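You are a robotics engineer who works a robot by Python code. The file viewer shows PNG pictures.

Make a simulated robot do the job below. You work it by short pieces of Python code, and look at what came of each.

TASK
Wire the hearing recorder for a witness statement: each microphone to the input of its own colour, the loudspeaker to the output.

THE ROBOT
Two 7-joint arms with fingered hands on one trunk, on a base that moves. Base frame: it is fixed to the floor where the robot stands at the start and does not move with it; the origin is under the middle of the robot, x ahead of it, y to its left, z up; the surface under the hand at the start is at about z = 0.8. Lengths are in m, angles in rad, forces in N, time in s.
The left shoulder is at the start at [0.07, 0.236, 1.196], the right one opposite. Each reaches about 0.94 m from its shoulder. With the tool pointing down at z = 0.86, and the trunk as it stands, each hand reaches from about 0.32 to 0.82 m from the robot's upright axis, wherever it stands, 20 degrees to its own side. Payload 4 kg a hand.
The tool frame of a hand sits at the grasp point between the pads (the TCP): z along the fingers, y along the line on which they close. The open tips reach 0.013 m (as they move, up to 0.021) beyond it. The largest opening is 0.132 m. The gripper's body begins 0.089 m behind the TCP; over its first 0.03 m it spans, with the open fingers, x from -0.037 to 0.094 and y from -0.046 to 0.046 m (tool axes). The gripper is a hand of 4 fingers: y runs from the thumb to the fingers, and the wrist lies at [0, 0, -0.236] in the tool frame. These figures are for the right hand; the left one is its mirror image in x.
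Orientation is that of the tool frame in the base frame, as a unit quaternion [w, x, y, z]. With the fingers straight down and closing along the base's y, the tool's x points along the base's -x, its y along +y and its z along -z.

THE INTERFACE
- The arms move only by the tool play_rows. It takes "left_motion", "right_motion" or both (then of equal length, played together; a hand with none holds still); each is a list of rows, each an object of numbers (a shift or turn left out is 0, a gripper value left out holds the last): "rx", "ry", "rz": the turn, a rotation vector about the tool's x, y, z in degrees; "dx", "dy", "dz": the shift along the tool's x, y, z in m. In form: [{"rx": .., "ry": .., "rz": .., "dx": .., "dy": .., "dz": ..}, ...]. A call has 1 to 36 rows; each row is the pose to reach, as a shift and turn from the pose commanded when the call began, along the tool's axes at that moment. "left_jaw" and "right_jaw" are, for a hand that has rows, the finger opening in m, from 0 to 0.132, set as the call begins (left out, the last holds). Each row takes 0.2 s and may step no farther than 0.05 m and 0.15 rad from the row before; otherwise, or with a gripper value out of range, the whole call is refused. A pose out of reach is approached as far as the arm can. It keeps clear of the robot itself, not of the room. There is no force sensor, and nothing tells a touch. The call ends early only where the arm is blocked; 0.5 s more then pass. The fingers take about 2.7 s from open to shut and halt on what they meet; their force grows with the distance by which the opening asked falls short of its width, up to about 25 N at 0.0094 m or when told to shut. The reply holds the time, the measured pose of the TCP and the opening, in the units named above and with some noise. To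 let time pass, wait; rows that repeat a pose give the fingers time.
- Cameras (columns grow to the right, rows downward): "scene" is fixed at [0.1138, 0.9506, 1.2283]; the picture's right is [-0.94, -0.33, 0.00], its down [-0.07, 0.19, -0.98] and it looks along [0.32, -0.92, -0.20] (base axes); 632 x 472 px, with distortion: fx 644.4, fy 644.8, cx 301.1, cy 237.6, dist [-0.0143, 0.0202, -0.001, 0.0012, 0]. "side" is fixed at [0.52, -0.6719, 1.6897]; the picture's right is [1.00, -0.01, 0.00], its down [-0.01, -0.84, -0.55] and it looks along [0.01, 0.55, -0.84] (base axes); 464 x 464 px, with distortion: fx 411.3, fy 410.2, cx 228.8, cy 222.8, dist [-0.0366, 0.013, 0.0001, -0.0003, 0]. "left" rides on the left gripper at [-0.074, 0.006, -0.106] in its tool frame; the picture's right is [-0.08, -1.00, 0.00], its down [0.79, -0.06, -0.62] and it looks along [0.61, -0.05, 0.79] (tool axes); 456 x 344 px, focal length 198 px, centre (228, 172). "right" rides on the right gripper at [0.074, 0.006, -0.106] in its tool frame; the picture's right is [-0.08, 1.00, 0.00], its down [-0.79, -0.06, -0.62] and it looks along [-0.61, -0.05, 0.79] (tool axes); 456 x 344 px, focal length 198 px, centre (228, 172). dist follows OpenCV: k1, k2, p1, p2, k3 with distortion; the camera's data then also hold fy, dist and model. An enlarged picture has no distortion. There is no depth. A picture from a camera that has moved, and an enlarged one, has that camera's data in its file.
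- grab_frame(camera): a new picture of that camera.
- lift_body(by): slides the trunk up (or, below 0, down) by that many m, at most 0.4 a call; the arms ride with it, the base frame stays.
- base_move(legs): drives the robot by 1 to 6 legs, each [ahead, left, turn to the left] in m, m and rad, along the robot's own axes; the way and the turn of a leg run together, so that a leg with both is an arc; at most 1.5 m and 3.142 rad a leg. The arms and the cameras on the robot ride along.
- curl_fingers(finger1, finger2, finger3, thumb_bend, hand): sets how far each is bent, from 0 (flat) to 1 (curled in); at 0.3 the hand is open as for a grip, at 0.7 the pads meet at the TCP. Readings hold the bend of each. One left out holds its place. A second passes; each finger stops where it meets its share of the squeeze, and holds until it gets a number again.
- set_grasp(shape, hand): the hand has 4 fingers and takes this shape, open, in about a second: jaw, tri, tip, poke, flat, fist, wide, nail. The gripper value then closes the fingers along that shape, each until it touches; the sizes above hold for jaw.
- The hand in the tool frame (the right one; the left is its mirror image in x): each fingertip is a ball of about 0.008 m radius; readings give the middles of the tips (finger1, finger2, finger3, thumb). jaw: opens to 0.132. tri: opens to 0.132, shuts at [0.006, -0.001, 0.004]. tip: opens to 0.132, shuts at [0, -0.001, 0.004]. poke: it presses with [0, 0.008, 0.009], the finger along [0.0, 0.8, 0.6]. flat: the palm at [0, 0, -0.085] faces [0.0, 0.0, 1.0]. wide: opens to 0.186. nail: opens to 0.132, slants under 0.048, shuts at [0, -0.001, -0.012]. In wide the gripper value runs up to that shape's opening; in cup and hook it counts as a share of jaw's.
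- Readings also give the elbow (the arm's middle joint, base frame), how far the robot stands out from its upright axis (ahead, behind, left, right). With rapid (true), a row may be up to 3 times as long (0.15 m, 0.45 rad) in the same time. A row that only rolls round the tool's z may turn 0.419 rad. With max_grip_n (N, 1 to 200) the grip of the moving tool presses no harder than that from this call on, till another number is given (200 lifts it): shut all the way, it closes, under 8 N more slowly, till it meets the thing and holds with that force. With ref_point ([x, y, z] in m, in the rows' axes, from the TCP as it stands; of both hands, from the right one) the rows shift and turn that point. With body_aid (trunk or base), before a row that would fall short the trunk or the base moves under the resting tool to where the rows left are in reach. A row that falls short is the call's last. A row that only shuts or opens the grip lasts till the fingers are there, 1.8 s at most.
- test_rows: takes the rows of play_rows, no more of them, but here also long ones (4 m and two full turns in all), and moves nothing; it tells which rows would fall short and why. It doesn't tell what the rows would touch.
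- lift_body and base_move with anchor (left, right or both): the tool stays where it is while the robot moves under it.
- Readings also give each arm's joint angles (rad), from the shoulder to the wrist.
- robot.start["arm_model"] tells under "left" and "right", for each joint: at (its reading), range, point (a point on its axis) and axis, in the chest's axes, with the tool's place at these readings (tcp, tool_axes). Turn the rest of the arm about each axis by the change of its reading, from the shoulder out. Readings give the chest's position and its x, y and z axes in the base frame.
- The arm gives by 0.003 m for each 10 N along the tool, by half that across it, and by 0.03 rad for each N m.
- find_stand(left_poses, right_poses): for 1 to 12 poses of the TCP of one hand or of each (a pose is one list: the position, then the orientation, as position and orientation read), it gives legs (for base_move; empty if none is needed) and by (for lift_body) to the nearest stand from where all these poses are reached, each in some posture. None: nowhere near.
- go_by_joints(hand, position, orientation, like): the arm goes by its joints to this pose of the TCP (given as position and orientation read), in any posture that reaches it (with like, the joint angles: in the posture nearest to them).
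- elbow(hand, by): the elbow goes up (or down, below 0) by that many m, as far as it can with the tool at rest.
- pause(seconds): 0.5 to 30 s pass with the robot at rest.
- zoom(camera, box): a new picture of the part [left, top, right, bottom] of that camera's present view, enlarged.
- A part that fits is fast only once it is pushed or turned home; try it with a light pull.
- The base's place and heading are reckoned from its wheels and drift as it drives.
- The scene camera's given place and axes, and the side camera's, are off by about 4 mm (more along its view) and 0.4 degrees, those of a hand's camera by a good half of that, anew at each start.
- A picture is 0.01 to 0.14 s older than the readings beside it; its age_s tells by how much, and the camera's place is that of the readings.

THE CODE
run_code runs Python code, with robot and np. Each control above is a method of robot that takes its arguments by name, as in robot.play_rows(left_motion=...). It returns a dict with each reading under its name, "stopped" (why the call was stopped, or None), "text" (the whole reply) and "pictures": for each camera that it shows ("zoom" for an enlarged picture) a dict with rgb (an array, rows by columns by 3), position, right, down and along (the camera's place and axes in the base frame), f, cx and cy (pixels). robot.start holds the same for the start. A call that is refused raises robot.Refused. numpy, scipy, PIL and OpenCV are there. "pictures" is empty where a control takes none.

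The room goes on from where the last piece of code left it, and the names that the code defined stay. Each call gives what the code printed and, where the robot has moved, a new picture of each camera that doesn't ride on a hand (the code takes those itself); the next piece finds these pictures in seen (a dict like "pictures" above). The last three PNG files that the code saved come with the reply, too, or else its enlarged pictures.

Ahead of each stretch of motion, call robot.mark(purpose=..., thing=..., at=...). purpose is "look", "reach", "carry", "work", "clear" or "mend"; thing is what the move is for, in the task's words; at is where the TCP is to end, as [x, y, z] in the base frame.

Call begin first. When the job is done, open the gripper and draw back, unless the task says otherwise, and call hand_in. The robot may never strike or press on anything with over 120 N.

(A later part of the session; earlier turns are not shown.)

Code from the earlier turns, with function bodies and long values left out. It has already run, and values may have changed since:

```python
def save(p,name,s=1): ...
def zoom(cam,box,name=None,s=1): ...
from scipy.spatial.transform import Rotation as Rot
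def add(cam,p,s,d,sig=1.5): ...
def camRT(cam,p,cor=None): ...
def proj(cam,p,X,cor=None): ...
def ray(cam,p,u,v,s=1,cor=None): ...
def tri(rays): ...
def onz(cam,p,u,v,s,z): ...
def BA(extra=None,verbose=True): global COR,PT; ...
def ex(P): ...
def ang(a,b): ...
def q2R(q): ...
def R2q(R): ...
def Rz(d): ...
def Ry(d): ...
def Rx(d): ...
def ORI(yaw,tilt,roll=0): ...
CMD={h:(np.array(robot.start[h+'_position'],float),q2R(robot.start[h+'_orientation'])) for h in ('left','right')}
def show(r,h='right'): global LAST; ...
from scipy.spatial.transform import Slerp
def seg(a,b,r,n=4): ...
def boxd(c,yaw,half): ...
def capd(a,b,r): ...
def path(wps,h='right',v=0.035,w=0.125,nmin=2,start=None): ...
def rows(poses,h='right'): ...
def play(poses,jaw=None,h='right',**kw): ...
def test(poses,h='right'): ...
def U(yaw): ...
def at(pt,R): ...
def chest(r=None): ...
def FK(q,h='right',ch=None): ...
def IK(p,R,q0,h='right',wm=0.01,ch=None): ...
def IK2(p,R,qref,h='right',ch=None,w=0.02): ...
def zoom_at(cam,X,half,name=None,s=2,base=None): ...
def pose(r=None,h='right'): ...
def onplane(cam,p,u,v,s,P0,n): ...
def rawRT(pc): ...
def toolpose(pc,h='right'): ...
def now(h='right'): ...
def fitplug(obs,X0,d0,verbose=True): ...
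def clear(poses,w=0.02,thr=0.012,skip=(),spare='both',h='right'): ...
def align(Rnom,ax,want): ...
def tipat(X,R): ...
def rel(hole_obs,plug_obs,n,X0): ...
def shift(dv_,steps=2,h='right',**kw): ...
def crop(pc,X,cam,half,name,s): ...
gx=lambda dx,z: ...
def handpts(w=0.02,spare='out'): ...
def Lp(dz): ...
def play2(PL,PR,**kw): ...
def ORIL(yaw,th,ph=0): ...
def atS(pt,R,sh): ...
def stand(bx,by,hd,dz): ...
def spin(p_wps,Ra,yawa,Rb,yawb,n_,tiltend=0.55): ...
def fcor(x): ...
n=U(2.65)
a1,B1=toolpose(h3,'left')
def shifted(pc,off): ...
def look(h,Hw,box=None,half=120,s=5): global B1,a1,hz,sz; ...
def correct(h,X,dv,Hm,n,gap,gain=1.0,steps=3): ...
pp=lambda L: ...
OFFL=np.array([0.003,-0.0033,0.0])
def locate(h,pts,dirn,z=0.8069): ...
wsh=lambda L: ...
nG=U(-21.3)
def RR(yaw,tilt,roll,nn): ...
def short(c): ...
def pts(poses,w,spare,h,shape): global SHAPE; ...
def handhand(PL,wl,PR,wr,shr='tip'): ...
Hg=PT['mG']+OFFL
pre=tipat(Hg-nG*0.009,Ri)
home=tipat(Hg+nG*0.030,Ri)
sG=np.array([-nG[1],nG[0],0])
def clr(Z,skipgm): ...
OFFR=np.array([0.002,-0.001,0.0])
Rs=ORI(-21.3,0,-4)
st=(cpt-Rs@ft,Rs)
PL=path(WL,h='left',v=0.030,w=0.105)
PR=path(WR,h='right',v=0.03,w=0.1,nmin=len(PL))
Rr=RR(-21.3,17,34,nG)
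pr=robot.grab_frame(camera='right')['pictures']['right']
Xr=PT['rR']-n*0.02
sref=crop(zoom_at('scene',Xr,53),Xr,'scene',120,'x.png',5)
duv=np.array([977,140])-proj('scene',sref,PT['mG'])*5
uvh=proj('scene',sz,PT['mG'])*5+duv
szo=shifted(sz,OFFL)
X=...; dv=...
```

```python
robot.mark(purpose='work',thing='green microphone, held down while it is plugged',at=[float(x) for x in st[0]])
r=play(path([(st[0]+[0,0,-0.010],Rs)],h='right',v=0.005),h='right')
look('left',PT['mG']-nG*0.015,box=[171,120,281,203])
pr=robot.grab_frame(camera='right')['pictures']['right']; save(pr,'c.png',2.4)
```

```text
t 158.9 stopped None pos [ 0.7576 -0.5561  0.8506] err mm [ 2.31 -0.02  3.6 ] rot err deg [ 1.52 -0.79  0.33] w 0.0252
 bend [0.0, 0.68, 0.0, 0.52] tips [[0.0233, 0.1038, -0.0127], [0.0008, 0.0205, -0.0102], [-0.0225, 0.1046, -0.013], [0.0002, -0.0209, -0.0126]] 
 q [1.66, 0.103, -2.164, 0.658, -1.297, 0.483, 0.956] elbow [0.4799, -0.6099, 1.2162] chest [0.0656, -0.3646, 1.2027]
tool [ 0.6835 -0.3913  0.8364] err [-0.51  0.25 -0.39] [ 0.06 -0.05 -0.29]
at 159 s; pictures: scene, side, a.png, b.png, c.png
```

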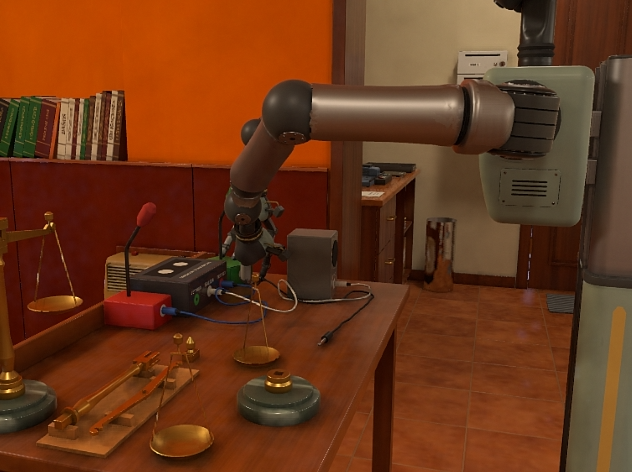

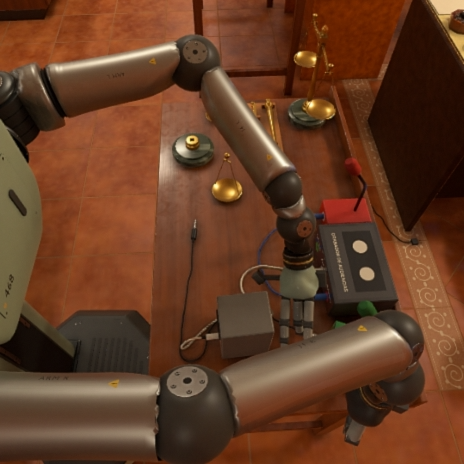

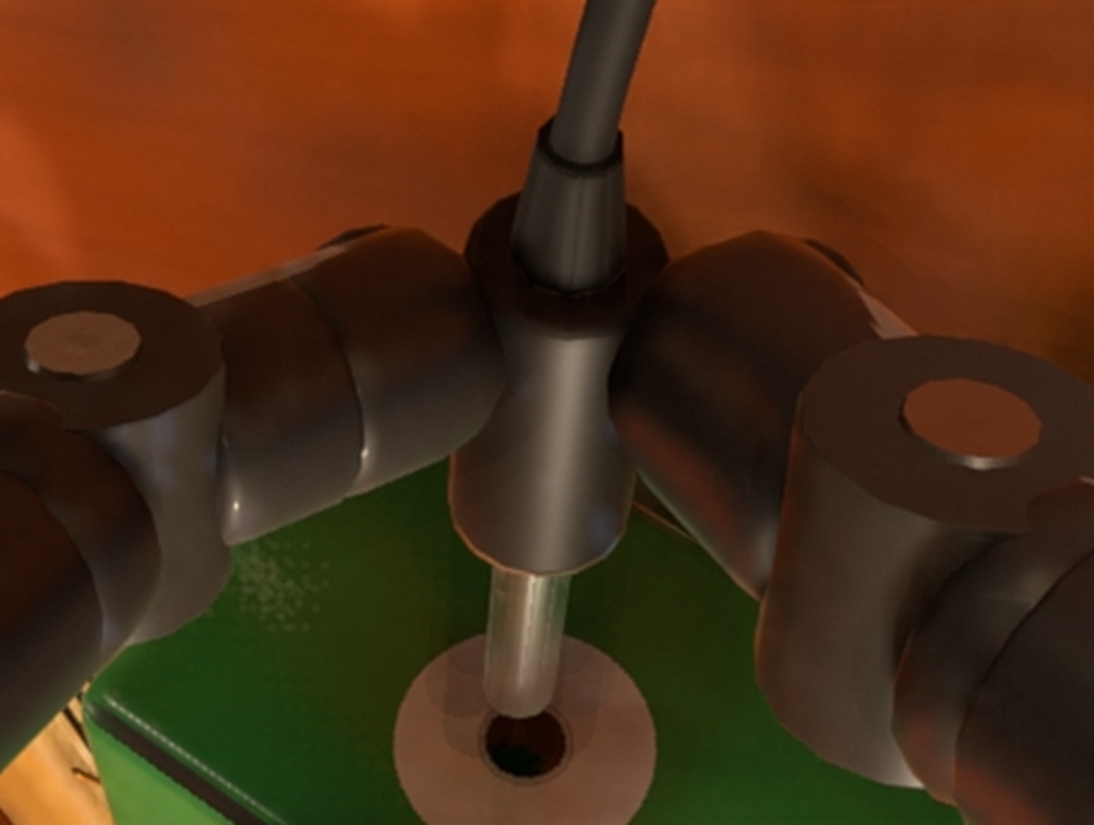

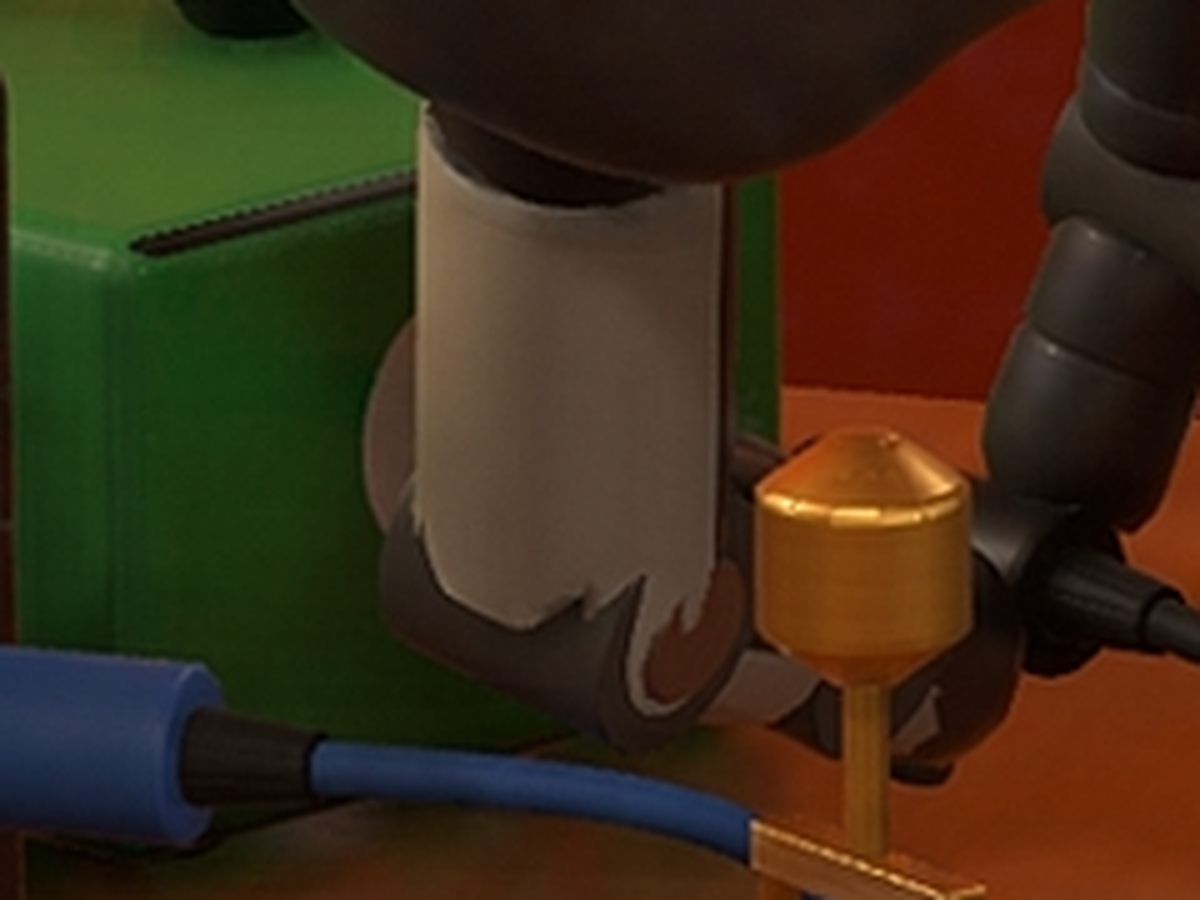

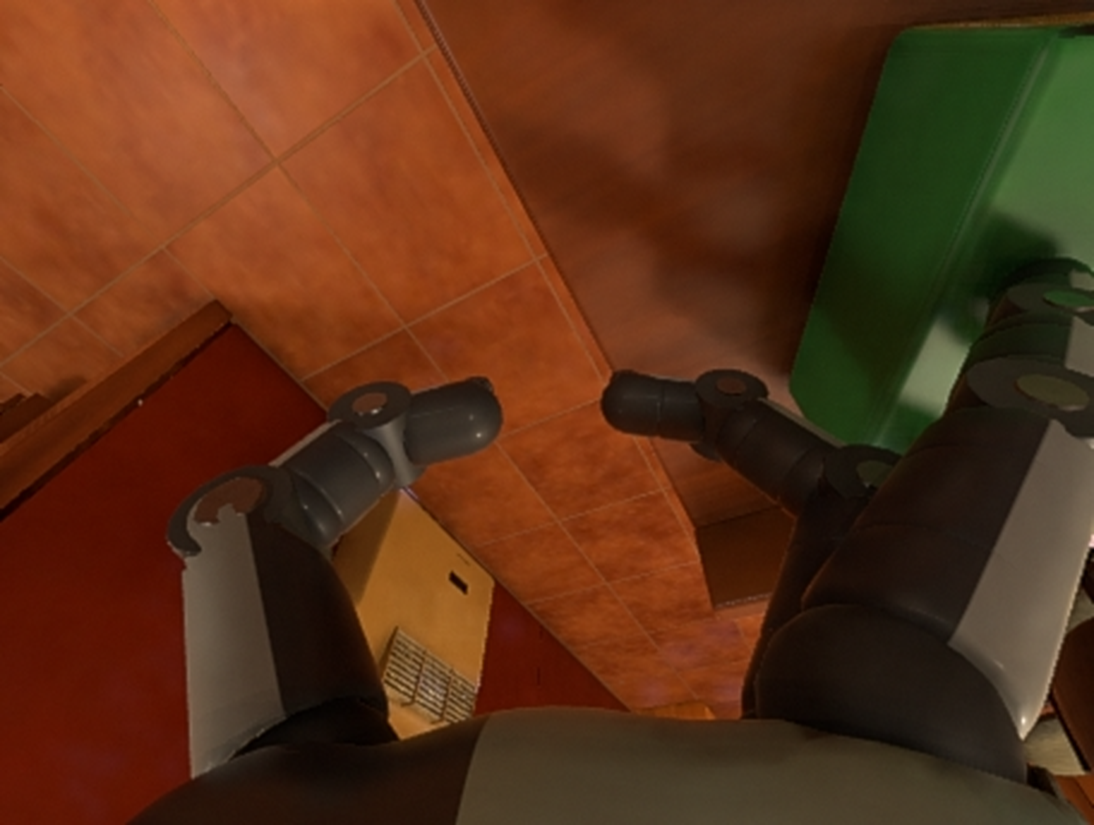

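```python
Hm,X,dv=rel([('left',hz,525,743,2.4),('scene',shifted(sz,OFFL),uvh[0],uvh[1],5)],[('left',hz,2.4,0.0594,567,264,3),('left',hz,2.4,0.030,542,507,5),('left',hz,2.4,0.001,521,691,4),('left',hz,2.4,0.0698,581,146,4)]+[('scene',shifted(sz,OFFL),5,0.0698,1164-duv[0],615-duv[1],5),('scene',shifted(sz,OFFL),5,0.0594,1066-duv[0],590-duv[1],8)],nG,Hg-nG*0.009)
q_=correct('left',X,dv,Hm,nG,0.003,gain=0.6)
q_=(q_[0]+sG*0.0006+[0,0,-0.0007],q_[1]); print((q_[0]-CMD['left'][0])@np.array([nG,sG,[0,0,1]]).T*1e3)
robot.mark(purpose='work',thing="black lead's plug into the green microphone",at=[float(x) for x in home[0]])
r=play2(path([q_],h='left',v=0.003,nmin=3),path([(st[0]+[0,0,-0.0155],Rs)],h='right',v=0.003,nmin=3))
look('left',PT['mG']-nG*0.015,box=[171,120,281,203])
```

```text
hole [ 0.7398 -0.4174  0.8311] [0.6 0.6]
tip [ 0.7331 -0.4162  0.8302] yaw,pitch [-22.03   0.65] res [ 0.2  0.2 -0.3  1.   0.1 -0.4 -0.3  1.7  1.9  1.6  1.5  1. ]
tip - hole mm: along -6.69 left -1.39 up -0.85
[3.6969 1.5623 0.5277]
t 160.8 stopped None pos [ 0.6877 -0.3909  0.8388] err mm [-0.28  0.51  1.45] rot err deg [-0.12 -0.47 -0.16] w 0.0072
 bend [0.27, 0.69, 0.26, 0.68] tips [[-0.023, 0.077, 0.0033], [0.0003, 0.0092, 0.0049], [0.0233, 0.0783, 0.004], [0.0005, -0.0147, 0.004]] 
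 q [1.658, 0.396, -2.122, 1.436, -0.398, 0.321, 0.935] elbow [0.4595, -0.0187, 1.2159] chest [0.0645, -0.3633, 1.2042]
t 160.8 stopped None pos [ 0.7588 -0.5563  0.8479] err mm [ 3.51 -0.22  6.4 ] rot err deg [ 2.38 -1.18  0.58] w 0.0252
 bend [0.0, 0.68, 0.0, 0.52] tips [[0.0224, 0.1033, -0.0142], [0.0008, 0.0205, -0.0102], [-0.0227, 0.1036, -0.0142], [0.0002, -0.0209, -0.0126]] 
 q [1.655, 0.122, -2.145, 0.674, -1.279, 0.469, 0.956] elbow [0.4785, -0.6142, 1.2146] chest [0.0645, -0.3633, 1.2042]
tool [ 0.6875 -0.3907  0.8383] err [-0.51  0.75  0.98] [-0.13 -0.51 -0.26]
at 161 s; pictures: scene, side, a.png, b.png
```

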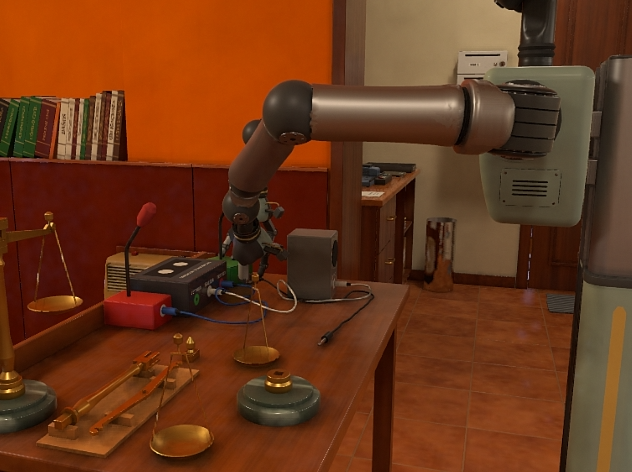

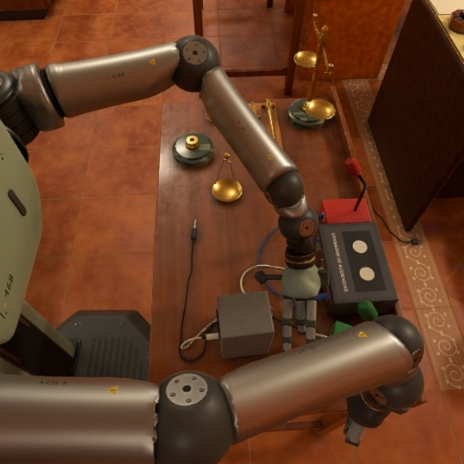

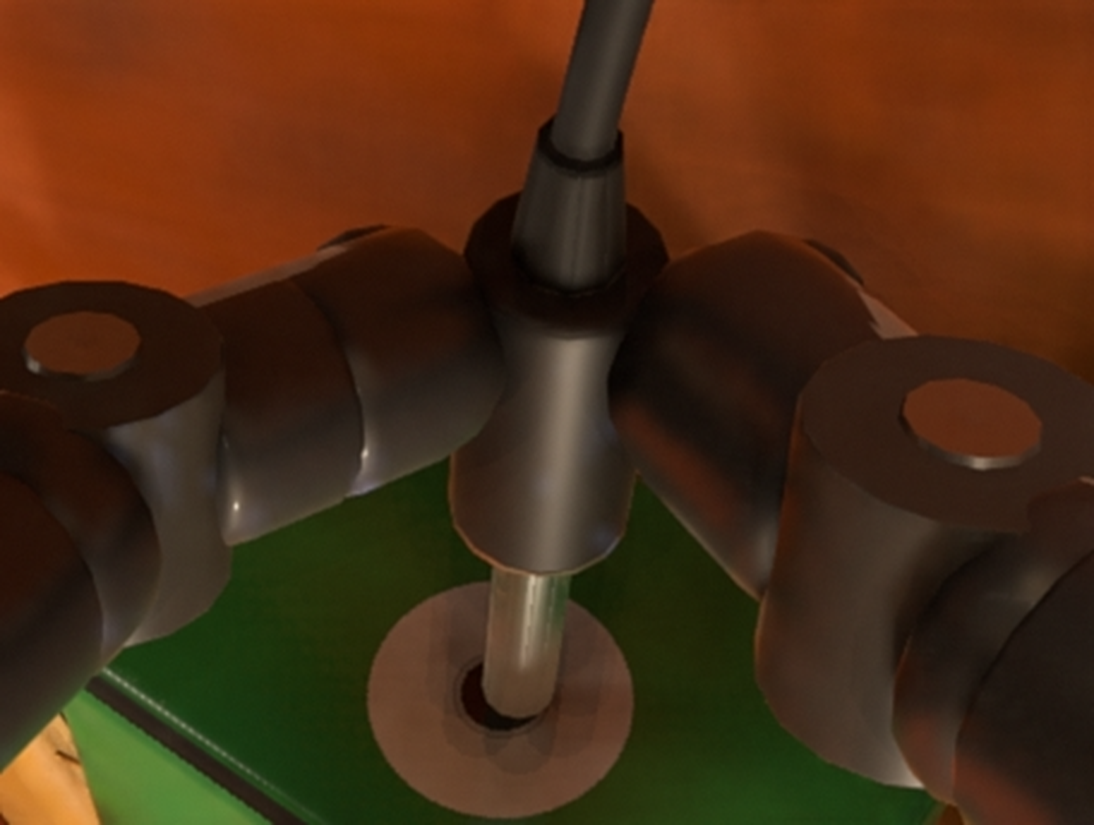

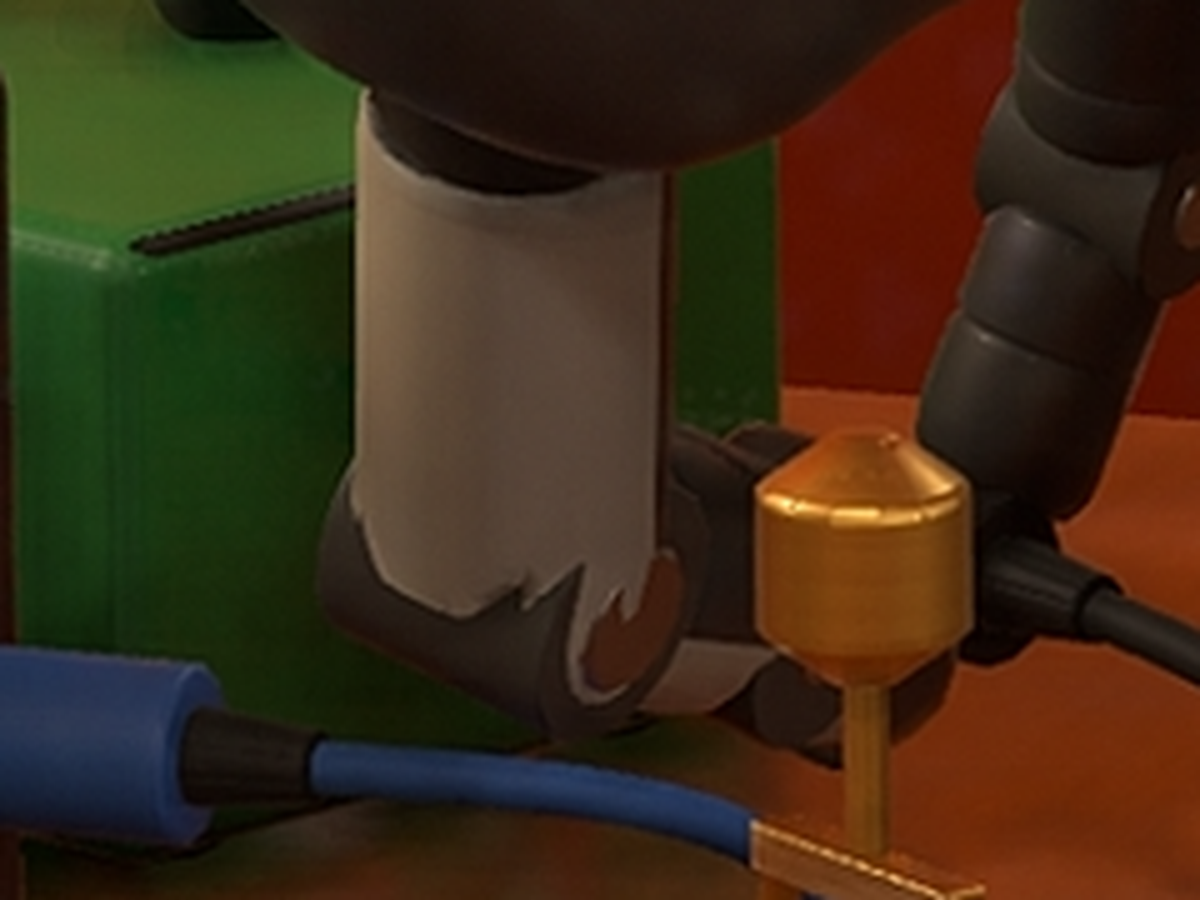

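```python
szo=shifted(sz,OFFL)
plugobs=[('left',hz,2.4,0.0594,567,264,3),('left',hz,2.4,0.030,542,507,5),('left',hz,2.4,0.001,520,691,4),('left',hz,2.4,0.0698,581,146,4)]
Hm,X,dv=rel([('left',hz,501,694,2.4),('scene',szo,uvh[0],uvh[1],5)],plugobs+[('scene',szo,5,0.0698,1099,605,5),('scene',szo,5,0.0594,1001,580,8)],nG,Hg-nG*0.003)
print('TIP',B1.T@(X-a1),'AX',B1.T@dv)
q_=correct('left',X,dv,Hm,nG,0.0012,gain=0.0); print((q_[0]-CMD['left'][0])@np.array([nG,sG,[0,0,1]]).T*1e3)
```

```text
hole [ 0.7411 -0.4199  0.8306] [0.3 0.3]
tip [ 0.7396 -0.417   0.8308] yaw,pitch [-21.07   1.66] res [ 0.2 -0.3 -0.3  0.8  0.1 -0.2 -0.3  1.6  1.4  1.3  1.1  0.5]
tip - hole mm: along -2.41 left 2.16 up 0.13
TIP [ 0.052  -0.0003  0.0278] AX [0.9541 0.0004 0.2995]
[ 1.2106 -2.1552 -0.1313]
at 161 s; pictures: none, as the robot has not moved
```

```python
q_=(CMD['left'][0]-sG*0.0021+nG*0.0006+[0,0,-0.0002],CMD['left'][1])
r=play([q_,q_],h='left')
look('left',PT['mG']-nG*0.015,box=[171,120,281,203])
```

```text
t 161.7 stopped None pos [ 0.687  -0.392   0.8372] err mm [-0.77  1.58  0.05] rot err deg [-0.12 -0.47 -0.16] w 0.0072
 bend [0.27, 0.69, 0.26, 0.68] tips [[-0.023, 0.077, 0.0033], [0.0003, 0.0092, 0.0049], [0.0233, 0.0783, 0.004], [0.0005, -0.0147, 0.004]] 
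 q [1.655, 0.393, -2.119, 1.436, -0.4, 0.316, 0.939] elbow [0.4584, -0.0185, 1.2143] chest [0.0643, -0.3628, 1.2042]
tool [ 0.6866 -0.3919  0.8369] err [-1.2   1.66 -0.27] [-0.13 -0.41 -0.18]
at 162 s; pictures: scene, side, a.png, b.png
```

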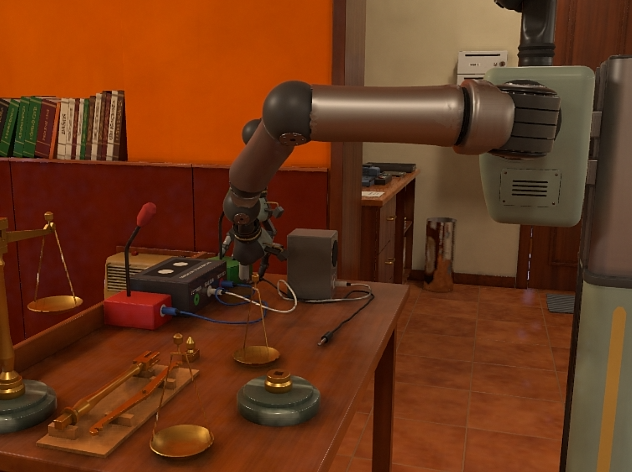

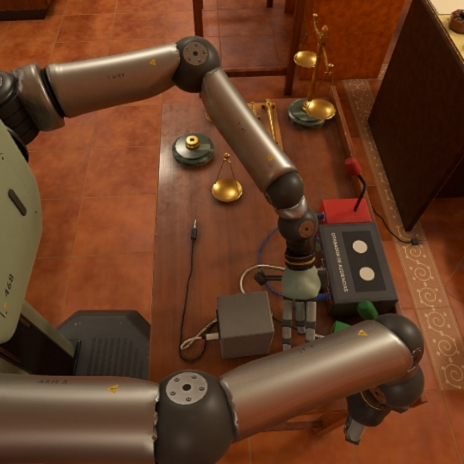

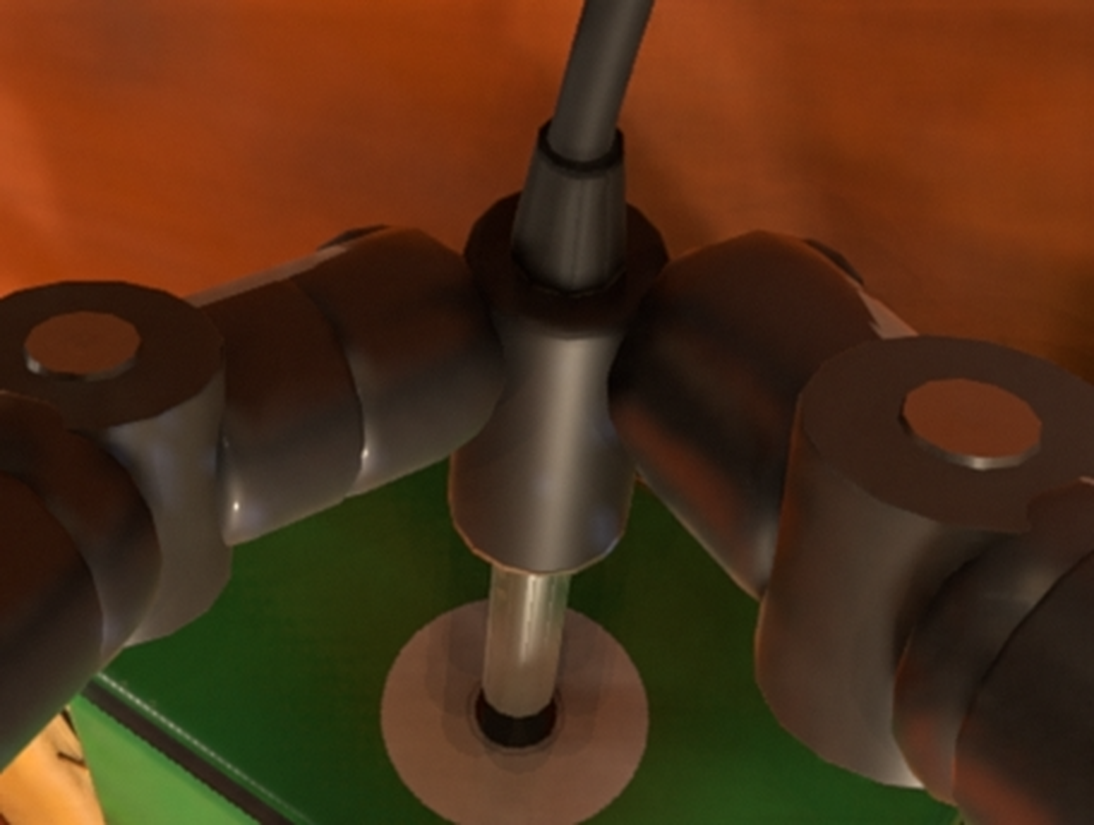

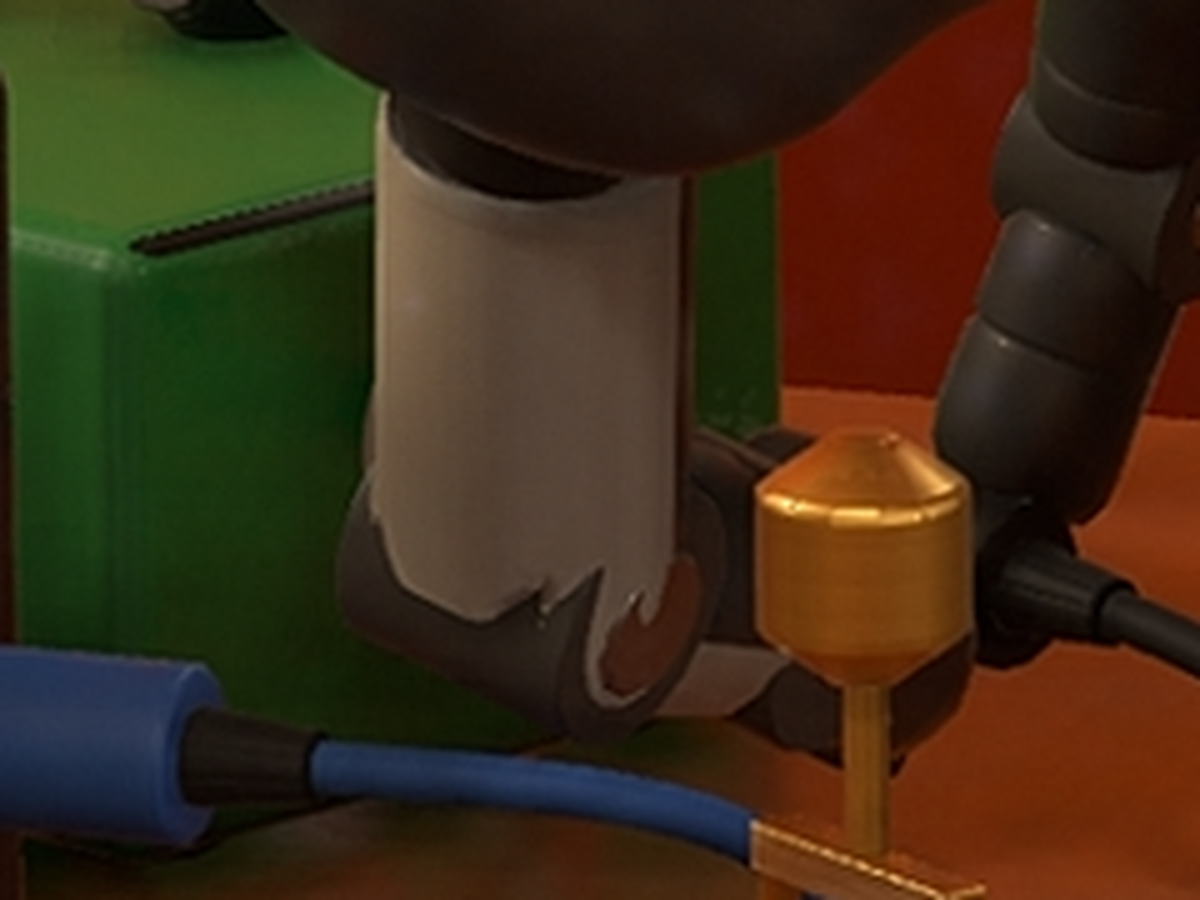

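```python
p0,R_=CMD['left']
pv=R_[:,2]-nG*(R_[:,2]@nG); pv/=np.linalg.norm(pv)
r=play(path([(p0+nG*0.006,R_),(p0+nG*0.0215+pv*0.0008,R_)],h='left',v=0.004),h='left')
look('left',PT['mG']-nG*0.015,box=[171,120,281,203])
```

```text
t 163.6 stopped None pos [ 0.702  -0.3984  0.8371] err mm [-5.64  3.41  0.61] rot err deg [ 0.01  0.21 -0.62] w 0.0084
 bend [0.26, 0.7, 0.26, 0.67] tips [[-0.0232, 0.0787, 0.0031], [0.0, 0.0094, 0.0041], [0.0233, 0.0783, 0.004], [-0.0002, -0.0129, 0.0035]] 
 q [1.639, 0.339, -2.114, 1.332, -0.414, 0.382, 0.93] elbow [0.4676, -0.0348, 1.2108] chest [0.0624, -0.3628, 1.2024]
tool [ 0.7034 -0.3984  0.8372] err [-4.23  3.41  0.76] [-0.02  0.21 -0.59]
at 164 s; pictures: scene, side, a.png, b.png
```

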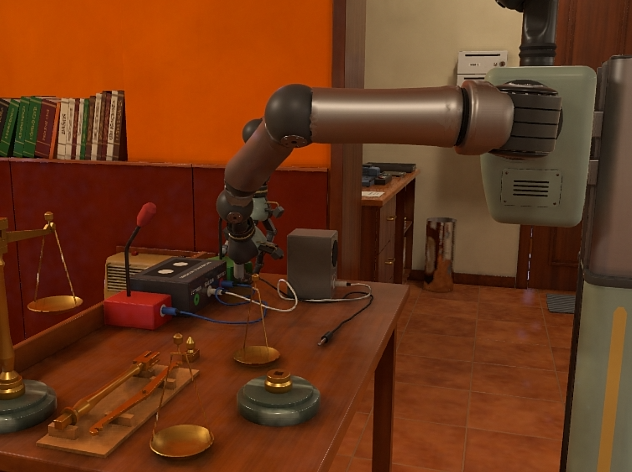

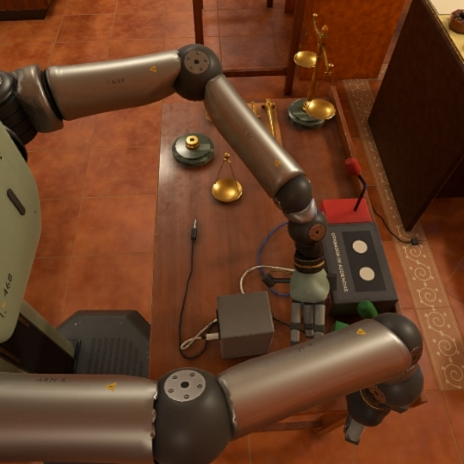

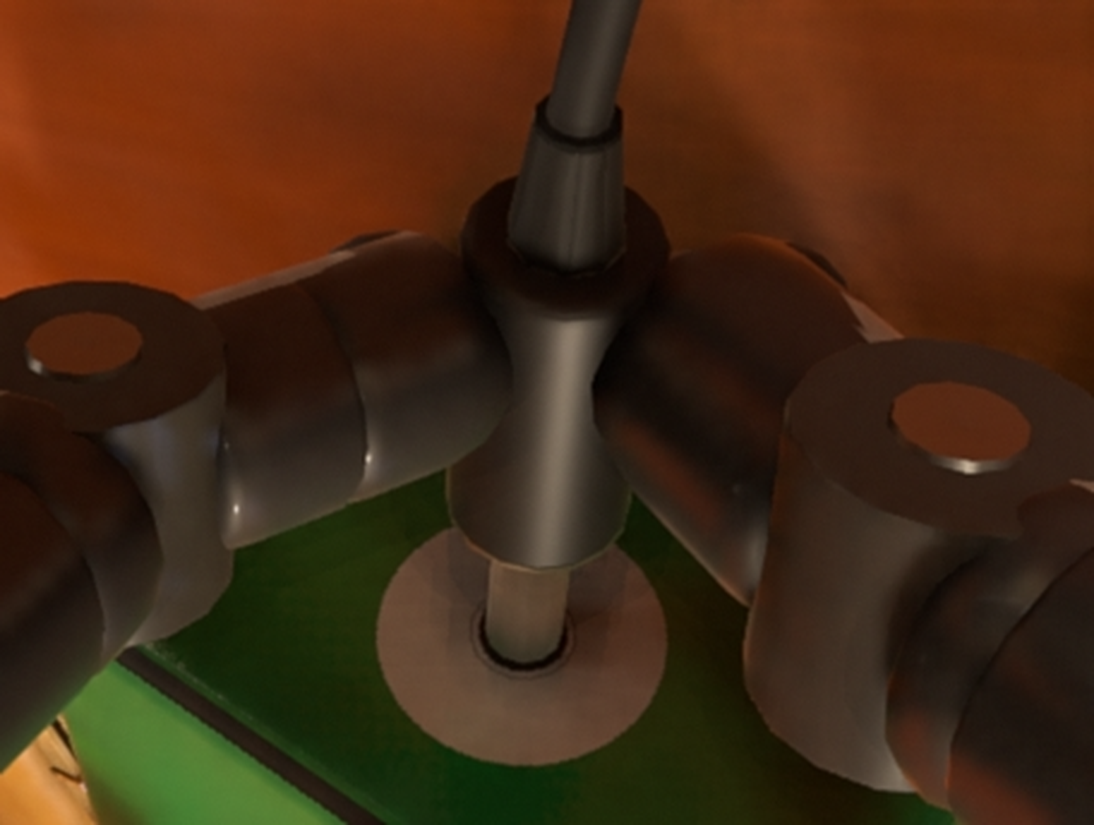

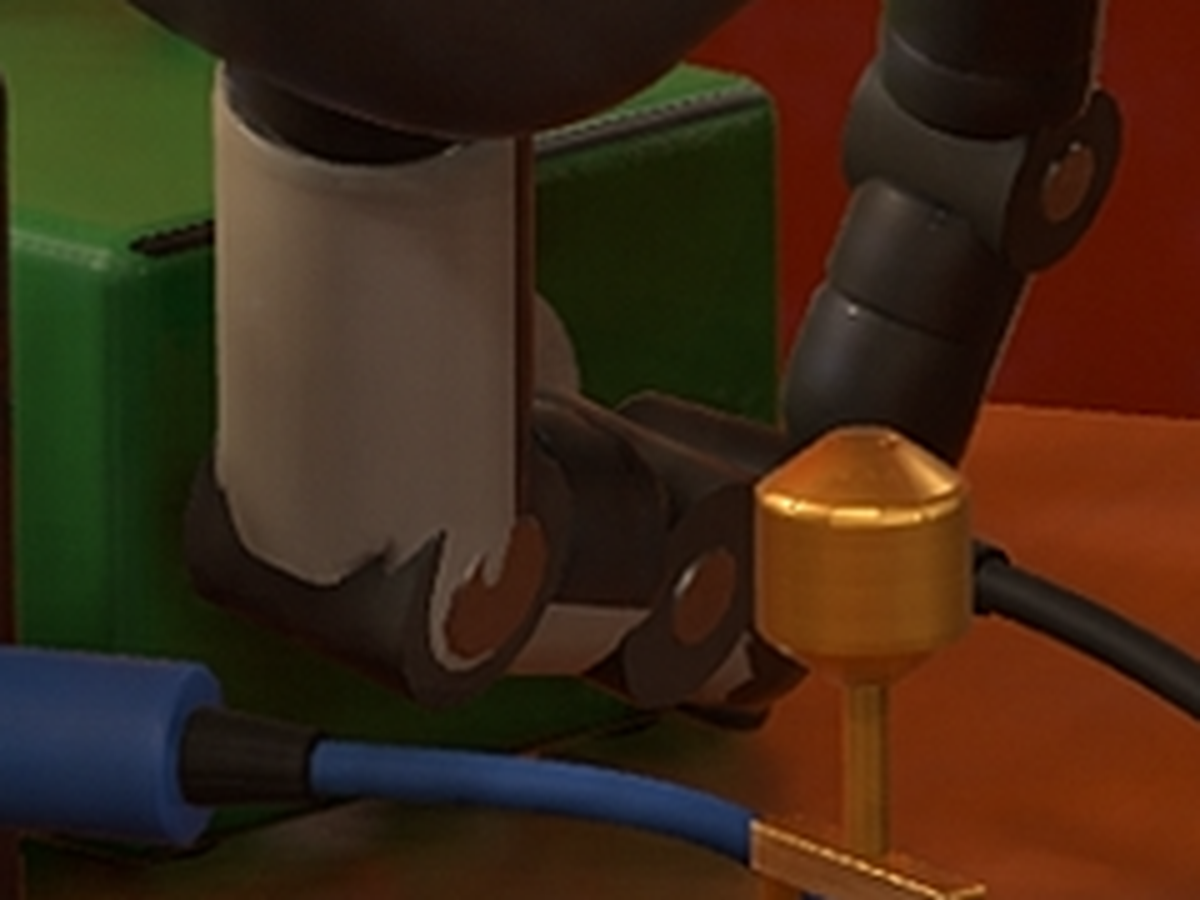

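```python
# how far in: the body's front against the hole, along the axis through the hole
Hn=onplane('left',hz,523,636,2.4,Hm,nG) if False else None
t_,dd=ray('left',hz,523,636,2.4); Hq=t_+dd*((0.8314-t_[2])/dd[2]); print('hole by z',Hq,Hm)
for L in (0.014,0.016,0.018,0.020): print(L,(proj('left',hz,Hq-nG*L)*2.4).round(0),(proj('left',hz,Hq-nG*(L+0.0294))*2.4).round(0),(proj('scene',sz,PT['mG']-nG*(L+0.0398))*5+duv).round(0))
for tilt in (14,16,18):
  for roll in (26,29,32,35):
    Rr=RR(-21.3,tilt,roll,nG)
    f=lambda L,w,sp: short(clear([(PT['mG']-nG*L-Rr@np.array([0,0,0.0048]),Rr)],w=w,thr=0.009,h='left',spare=sp))
    print(tilt,roll,'regrip',f(0.038,0.019,'both'),'mid',f(0.030,0.008,'in'),'home',f(0.021,0.008,'in'),'release',f(0.021,0.021,'both'))
```

```text
hole by z [ 0.7408 -0.4179  0.8314] [ 0.7411 -0.4199  0.8306]
0.014 [531. 546.] [552. 305.] [954. 542.]
0.016 [532. 532.] [554. 285.] [972. 547.]
0.018 [534. 518.] [556. 265.] [991. 551.]
0.02 [535. 503.] [558. 244.] [1009.  555.]
14 26 regrip {'th-bplug': 8.4, 'cam-spk': 4.7} mid {'cam-spk': 7.4} home {'th-rec': 5.0} release {'th-rec': 3.6}
14 29 regrip {'th-bplug': 5.3} mid {} home {'th-rec': 4.6} release {'th-rec': 3.2}
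14 32 regrip {'th-bplug': 2.5} mid {'th-bplug': 8.1} home {'th-rec': 4.2} release {'th-rec': 2.9, 'th-bplug': 7.5}
14 35 regrip {'th-bplug': -0.1} mid {'th-bplug': 5.8} home {'th-rec': 3.9} release {'th-rec': 2.6, 'th-bplug': 5.4}
16 26 regrip {'th-bplug': 7.8, 'cam-spk': 2.8} mid {'cam-spk': 4.4} home {'th-rec': 6.6} release {'th-rec': 5.1}
16 29 regrip {'th-bplug': 4.7, 'cam-spk': 7.4} mid {'cam-spk': 8.7} home {'th-rec': 6.1} release {'th-rec': 4.8}
16 32 regrip {'th-bplug': 1.9} mid {'th-bplug': 7.6} home {'th-rec': 5.8} release {'th-rec': 4.4, 'th-bplug': 7.0}
16 35 regrip {'th-bplug': -0.6} mid {'th-bplug': 5.3} home {'th-rec': 5.5, 'th-bplug': 8.5} release {'th-rec': 4.2, 'th-bplug': 4.9}
18 26 regrip {'th-bplug': 7.2, 'cam-spk': 1.4} mid {'cam-spk': 1.7} home {'th-rec': 8.1, 'cam-spk': 6.0} release {'th-rec': 6.7, 'cam-spk': 6.0}
18 29 regrip {'th-bplug': 4.1, 'cam-spk': 5.8} mid {'cam-spk': 6.0} home {'th-rec': 7.7} release {'th-rec': 6.3, 'th-bplug': 8.8}
18 32 regrip {'th-bplug': 1.3} mid {'th-bplug': 7.0} home {'th-rec': 7.3} release {'th-rec': 6.0, 'th-bplug': 6.4}
18 35 regrip {'th-bplug': -1.2} mid {'th-bplug': 4.7} home {'th-rec': 7.1, 'th-bplug': 8.0} release {'th-rec': 5.8, 'th-bplug': 4.4}
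at 164 s; pictures: none, as the robot has not moved
```

```python
Rr=RR(-21.3,16,29,nG); pv=Rr[:,2]-nG*(Rr[:,2]@nG); pv/=np.linalg.norm(pv)
Hq=(Hq+Hm)/2; Hq[2]=0.8314
reg=(Hq-nG*0.0395-Rr@np.array([0,0,0.0038])-np.array([-0.0006,0.0008,0.0003]),Rr); print(reg[0],a1,CMD['left'][0])
p0,R_=CMD['left']; sl=Slerp([0,1],Rot.from_matrix([R_,Rr]))
u0=p0-nG*0.004-pv*0.0012
P=[(p0-nG*0.0025-pv*0.001,R_),(u0,R_),(u0,sl(0.3).as_matrix()),(u0+(reg[0]-u0)*0.3,sl(0.7).as_matrix()),(u0+(reg[0]-u0)*0.7,Rr),reg]
robot.mark(purpose='mend',thing="black lead's plug in the green microphone",at=[float(x) for x in reg[0]])
r=play(P,jaw=0.020,h='left')
look('left',PT['mG']-nG*0.015,box=[171,120,281,203])
```

```text
[ 0.7044 -0.4033  0.8343] [ 0.7034 -0.3984  0.8372] [ 0.7076 -0.4018  0.8365]
t 165.3 stopped None pos [ 0.7041 -0.4027  0.8344] err mm [-0.31  0.63  0.11] rot err deg [-0.1  -0.29 -0.06] w 0.0197
 bend [0.08, 0.64, 0.05, 0.64] tips [[-0.0227, 0.0953, -0.0058], [0.0004, 0.018, 0.0052], [0.0237, 0.1003, -0.0105], [0.0002, -0.0189, 0.0028]] 
 q [1.682, 0.269, -2.159, 1.312, -0.464, 0.377, 0.958] elbow [0.4737, -0.0617, 1.2253] chest [0.0643, -0.3639, 1.2047]
tool [ 0.7055 -0.4021  0.8333] err [ 1.1   1.18 -0.98] [-0.06 -0.3   0.07]
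at 165 s; pictures: scene, side, a.png, b.png
```

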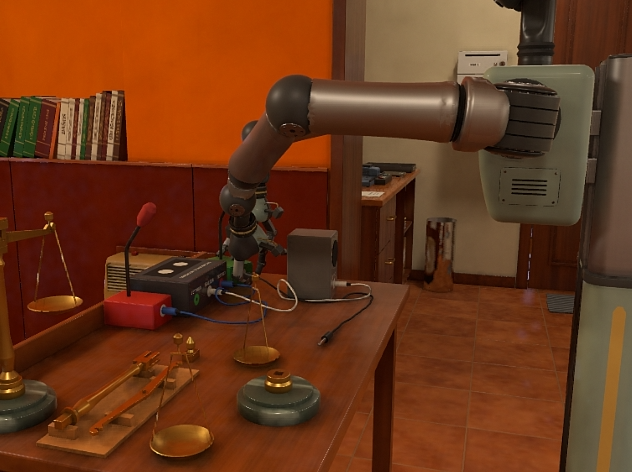

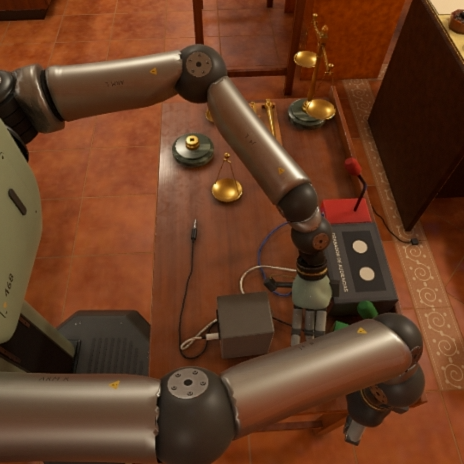

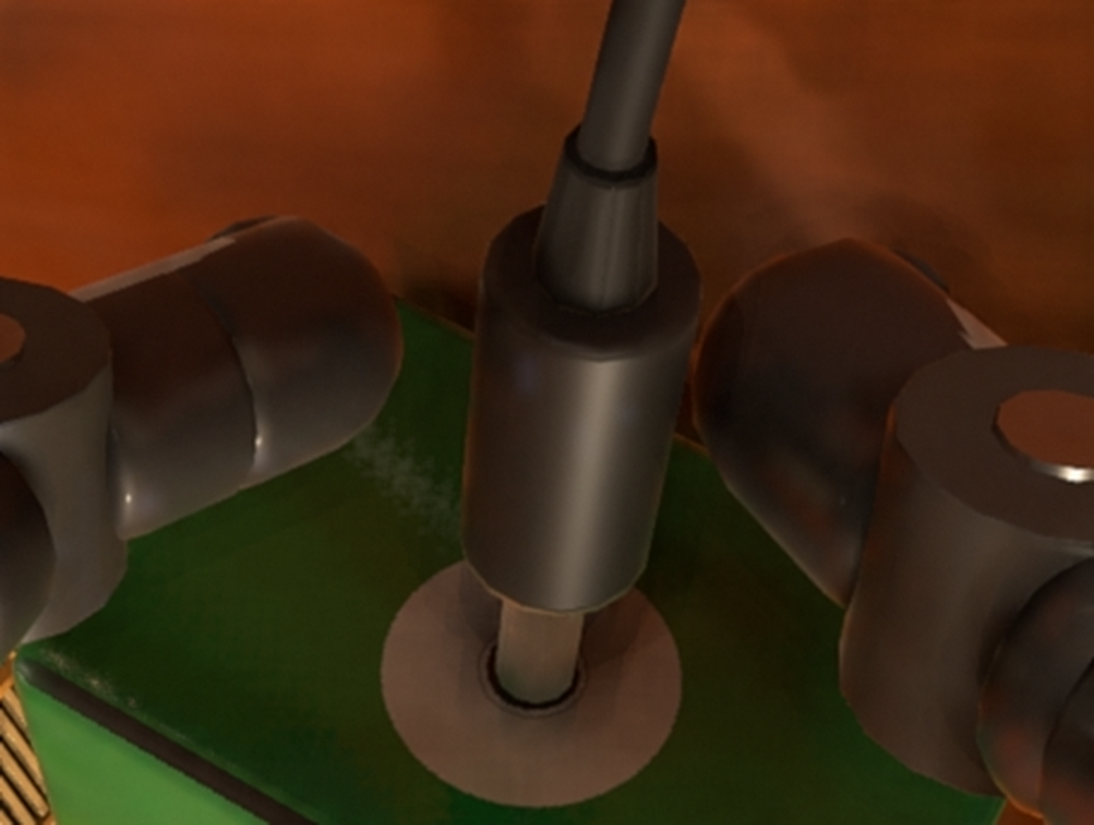

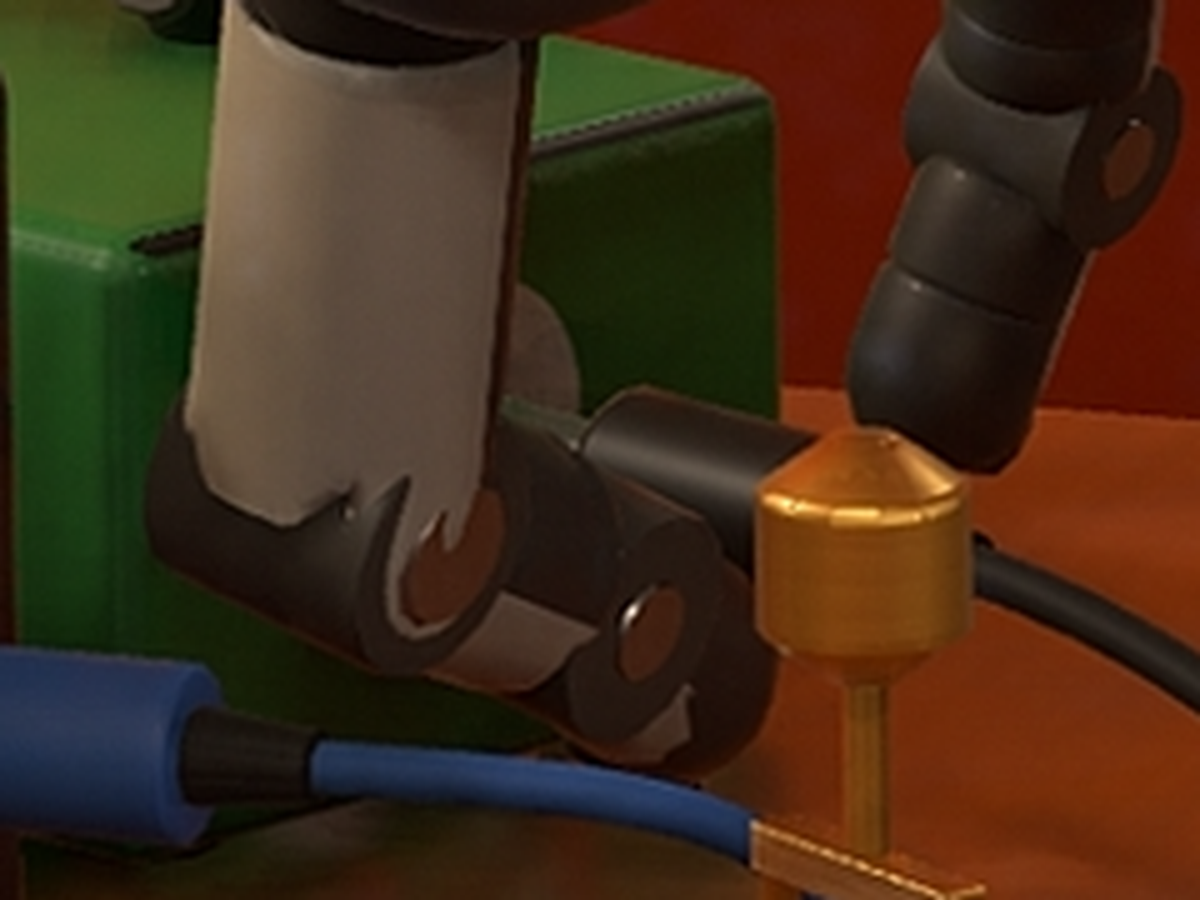

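```python
p0,R_=CMD['left']; p1=p0-R_[:,1]*0.0007
r=play([(p1,R_)]*5,jaw=0.0,h='left',max_grip_n=25)
robot.mark(purpose='work',thing="black lead's plug into the green microphone",at=[float(x) for x in p1+nG*0.019])
p2=p1+nG*0.016-pv*0.0007
r=play(path([(p2,R_)],h='left',v=0.003)+[(p2,R_)],h='left'); show(r,'right')
look('left',PT['mG']-nG*0.015,box=[171,120,281,203])
```

```text
t 167.4 stopped None pos [ 0.7045 -0.4027  0.8344] err mm [-0.13  0.06  0.44] rot err deg [-0.1  -0.29 -0.06] w 0.009
 bend [0.18, 0.7, 0.2, 0.66] tips [[-0.0229, 0.0858, 0.0012], [0.0006, 0.01, 0.0044], [0.0233, 0.0842, 0.0009], [-0.0001, -0.0148, 0.0032]] 
 q [1.682, 0.269, -2.159, 1.312, -0.464, 0.377, 0.956] elbow [0.4737, -0.0617, 1.2253] chest [0.064, -0.3636, 1.2047]
t 169.4 stopped None pos [ 0.7152 -0.4065  0.8343] err mm [-4.46  1.75 -0.27] rot err deg [ 0.03  0.23 -0.3 ] w 0.0096
 bend [0.18, 0.7, 0.26, 0.66] tips [[-0.0229, 0.0858, 0.0012], [0.0006, 0.01, 0.0044], [0.023, 0.0783, 0.0032], [-0.0006, -0.014, 0.0029]] 
 q [1.669, 0.23, -2.159, 1.229, -0.475, 0.429, 0.946] elbow [0.4763, -0.074, 1.2218] chest [0.0645, -0.3627, 1.2044]
t 169.4 stopped None pos [ 0.7598 -0.5541  0.8492] err mm [4.51 1.98 7.7 ] rot err deg [ 2.38 -1.2  -0.01] w 0.0252
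 bend [0.0, 0.68, 0.0, 0.52] tips [[0.0229, 0.1032, -0.0133], [0.0008, 0.0205, -0.0102], [-0.0227, 0.1022, -0.0124], [0.0002, -0.0209, -0.0126]] 
 q [1.658, 0.112, -2.176, 0.67, -1.262, 0.497, 0.981] elbow [0.48, -0.61, 1.2168] chest [0.0645, -0.3627, 1.2044]
tool [ 0.7159 -0.4067  0.8338] err [-3.8   1.53 -0.78] [-0.06  0.29 -0.34]
at 169 s; pictures: scene, side, a.png, b.png
```

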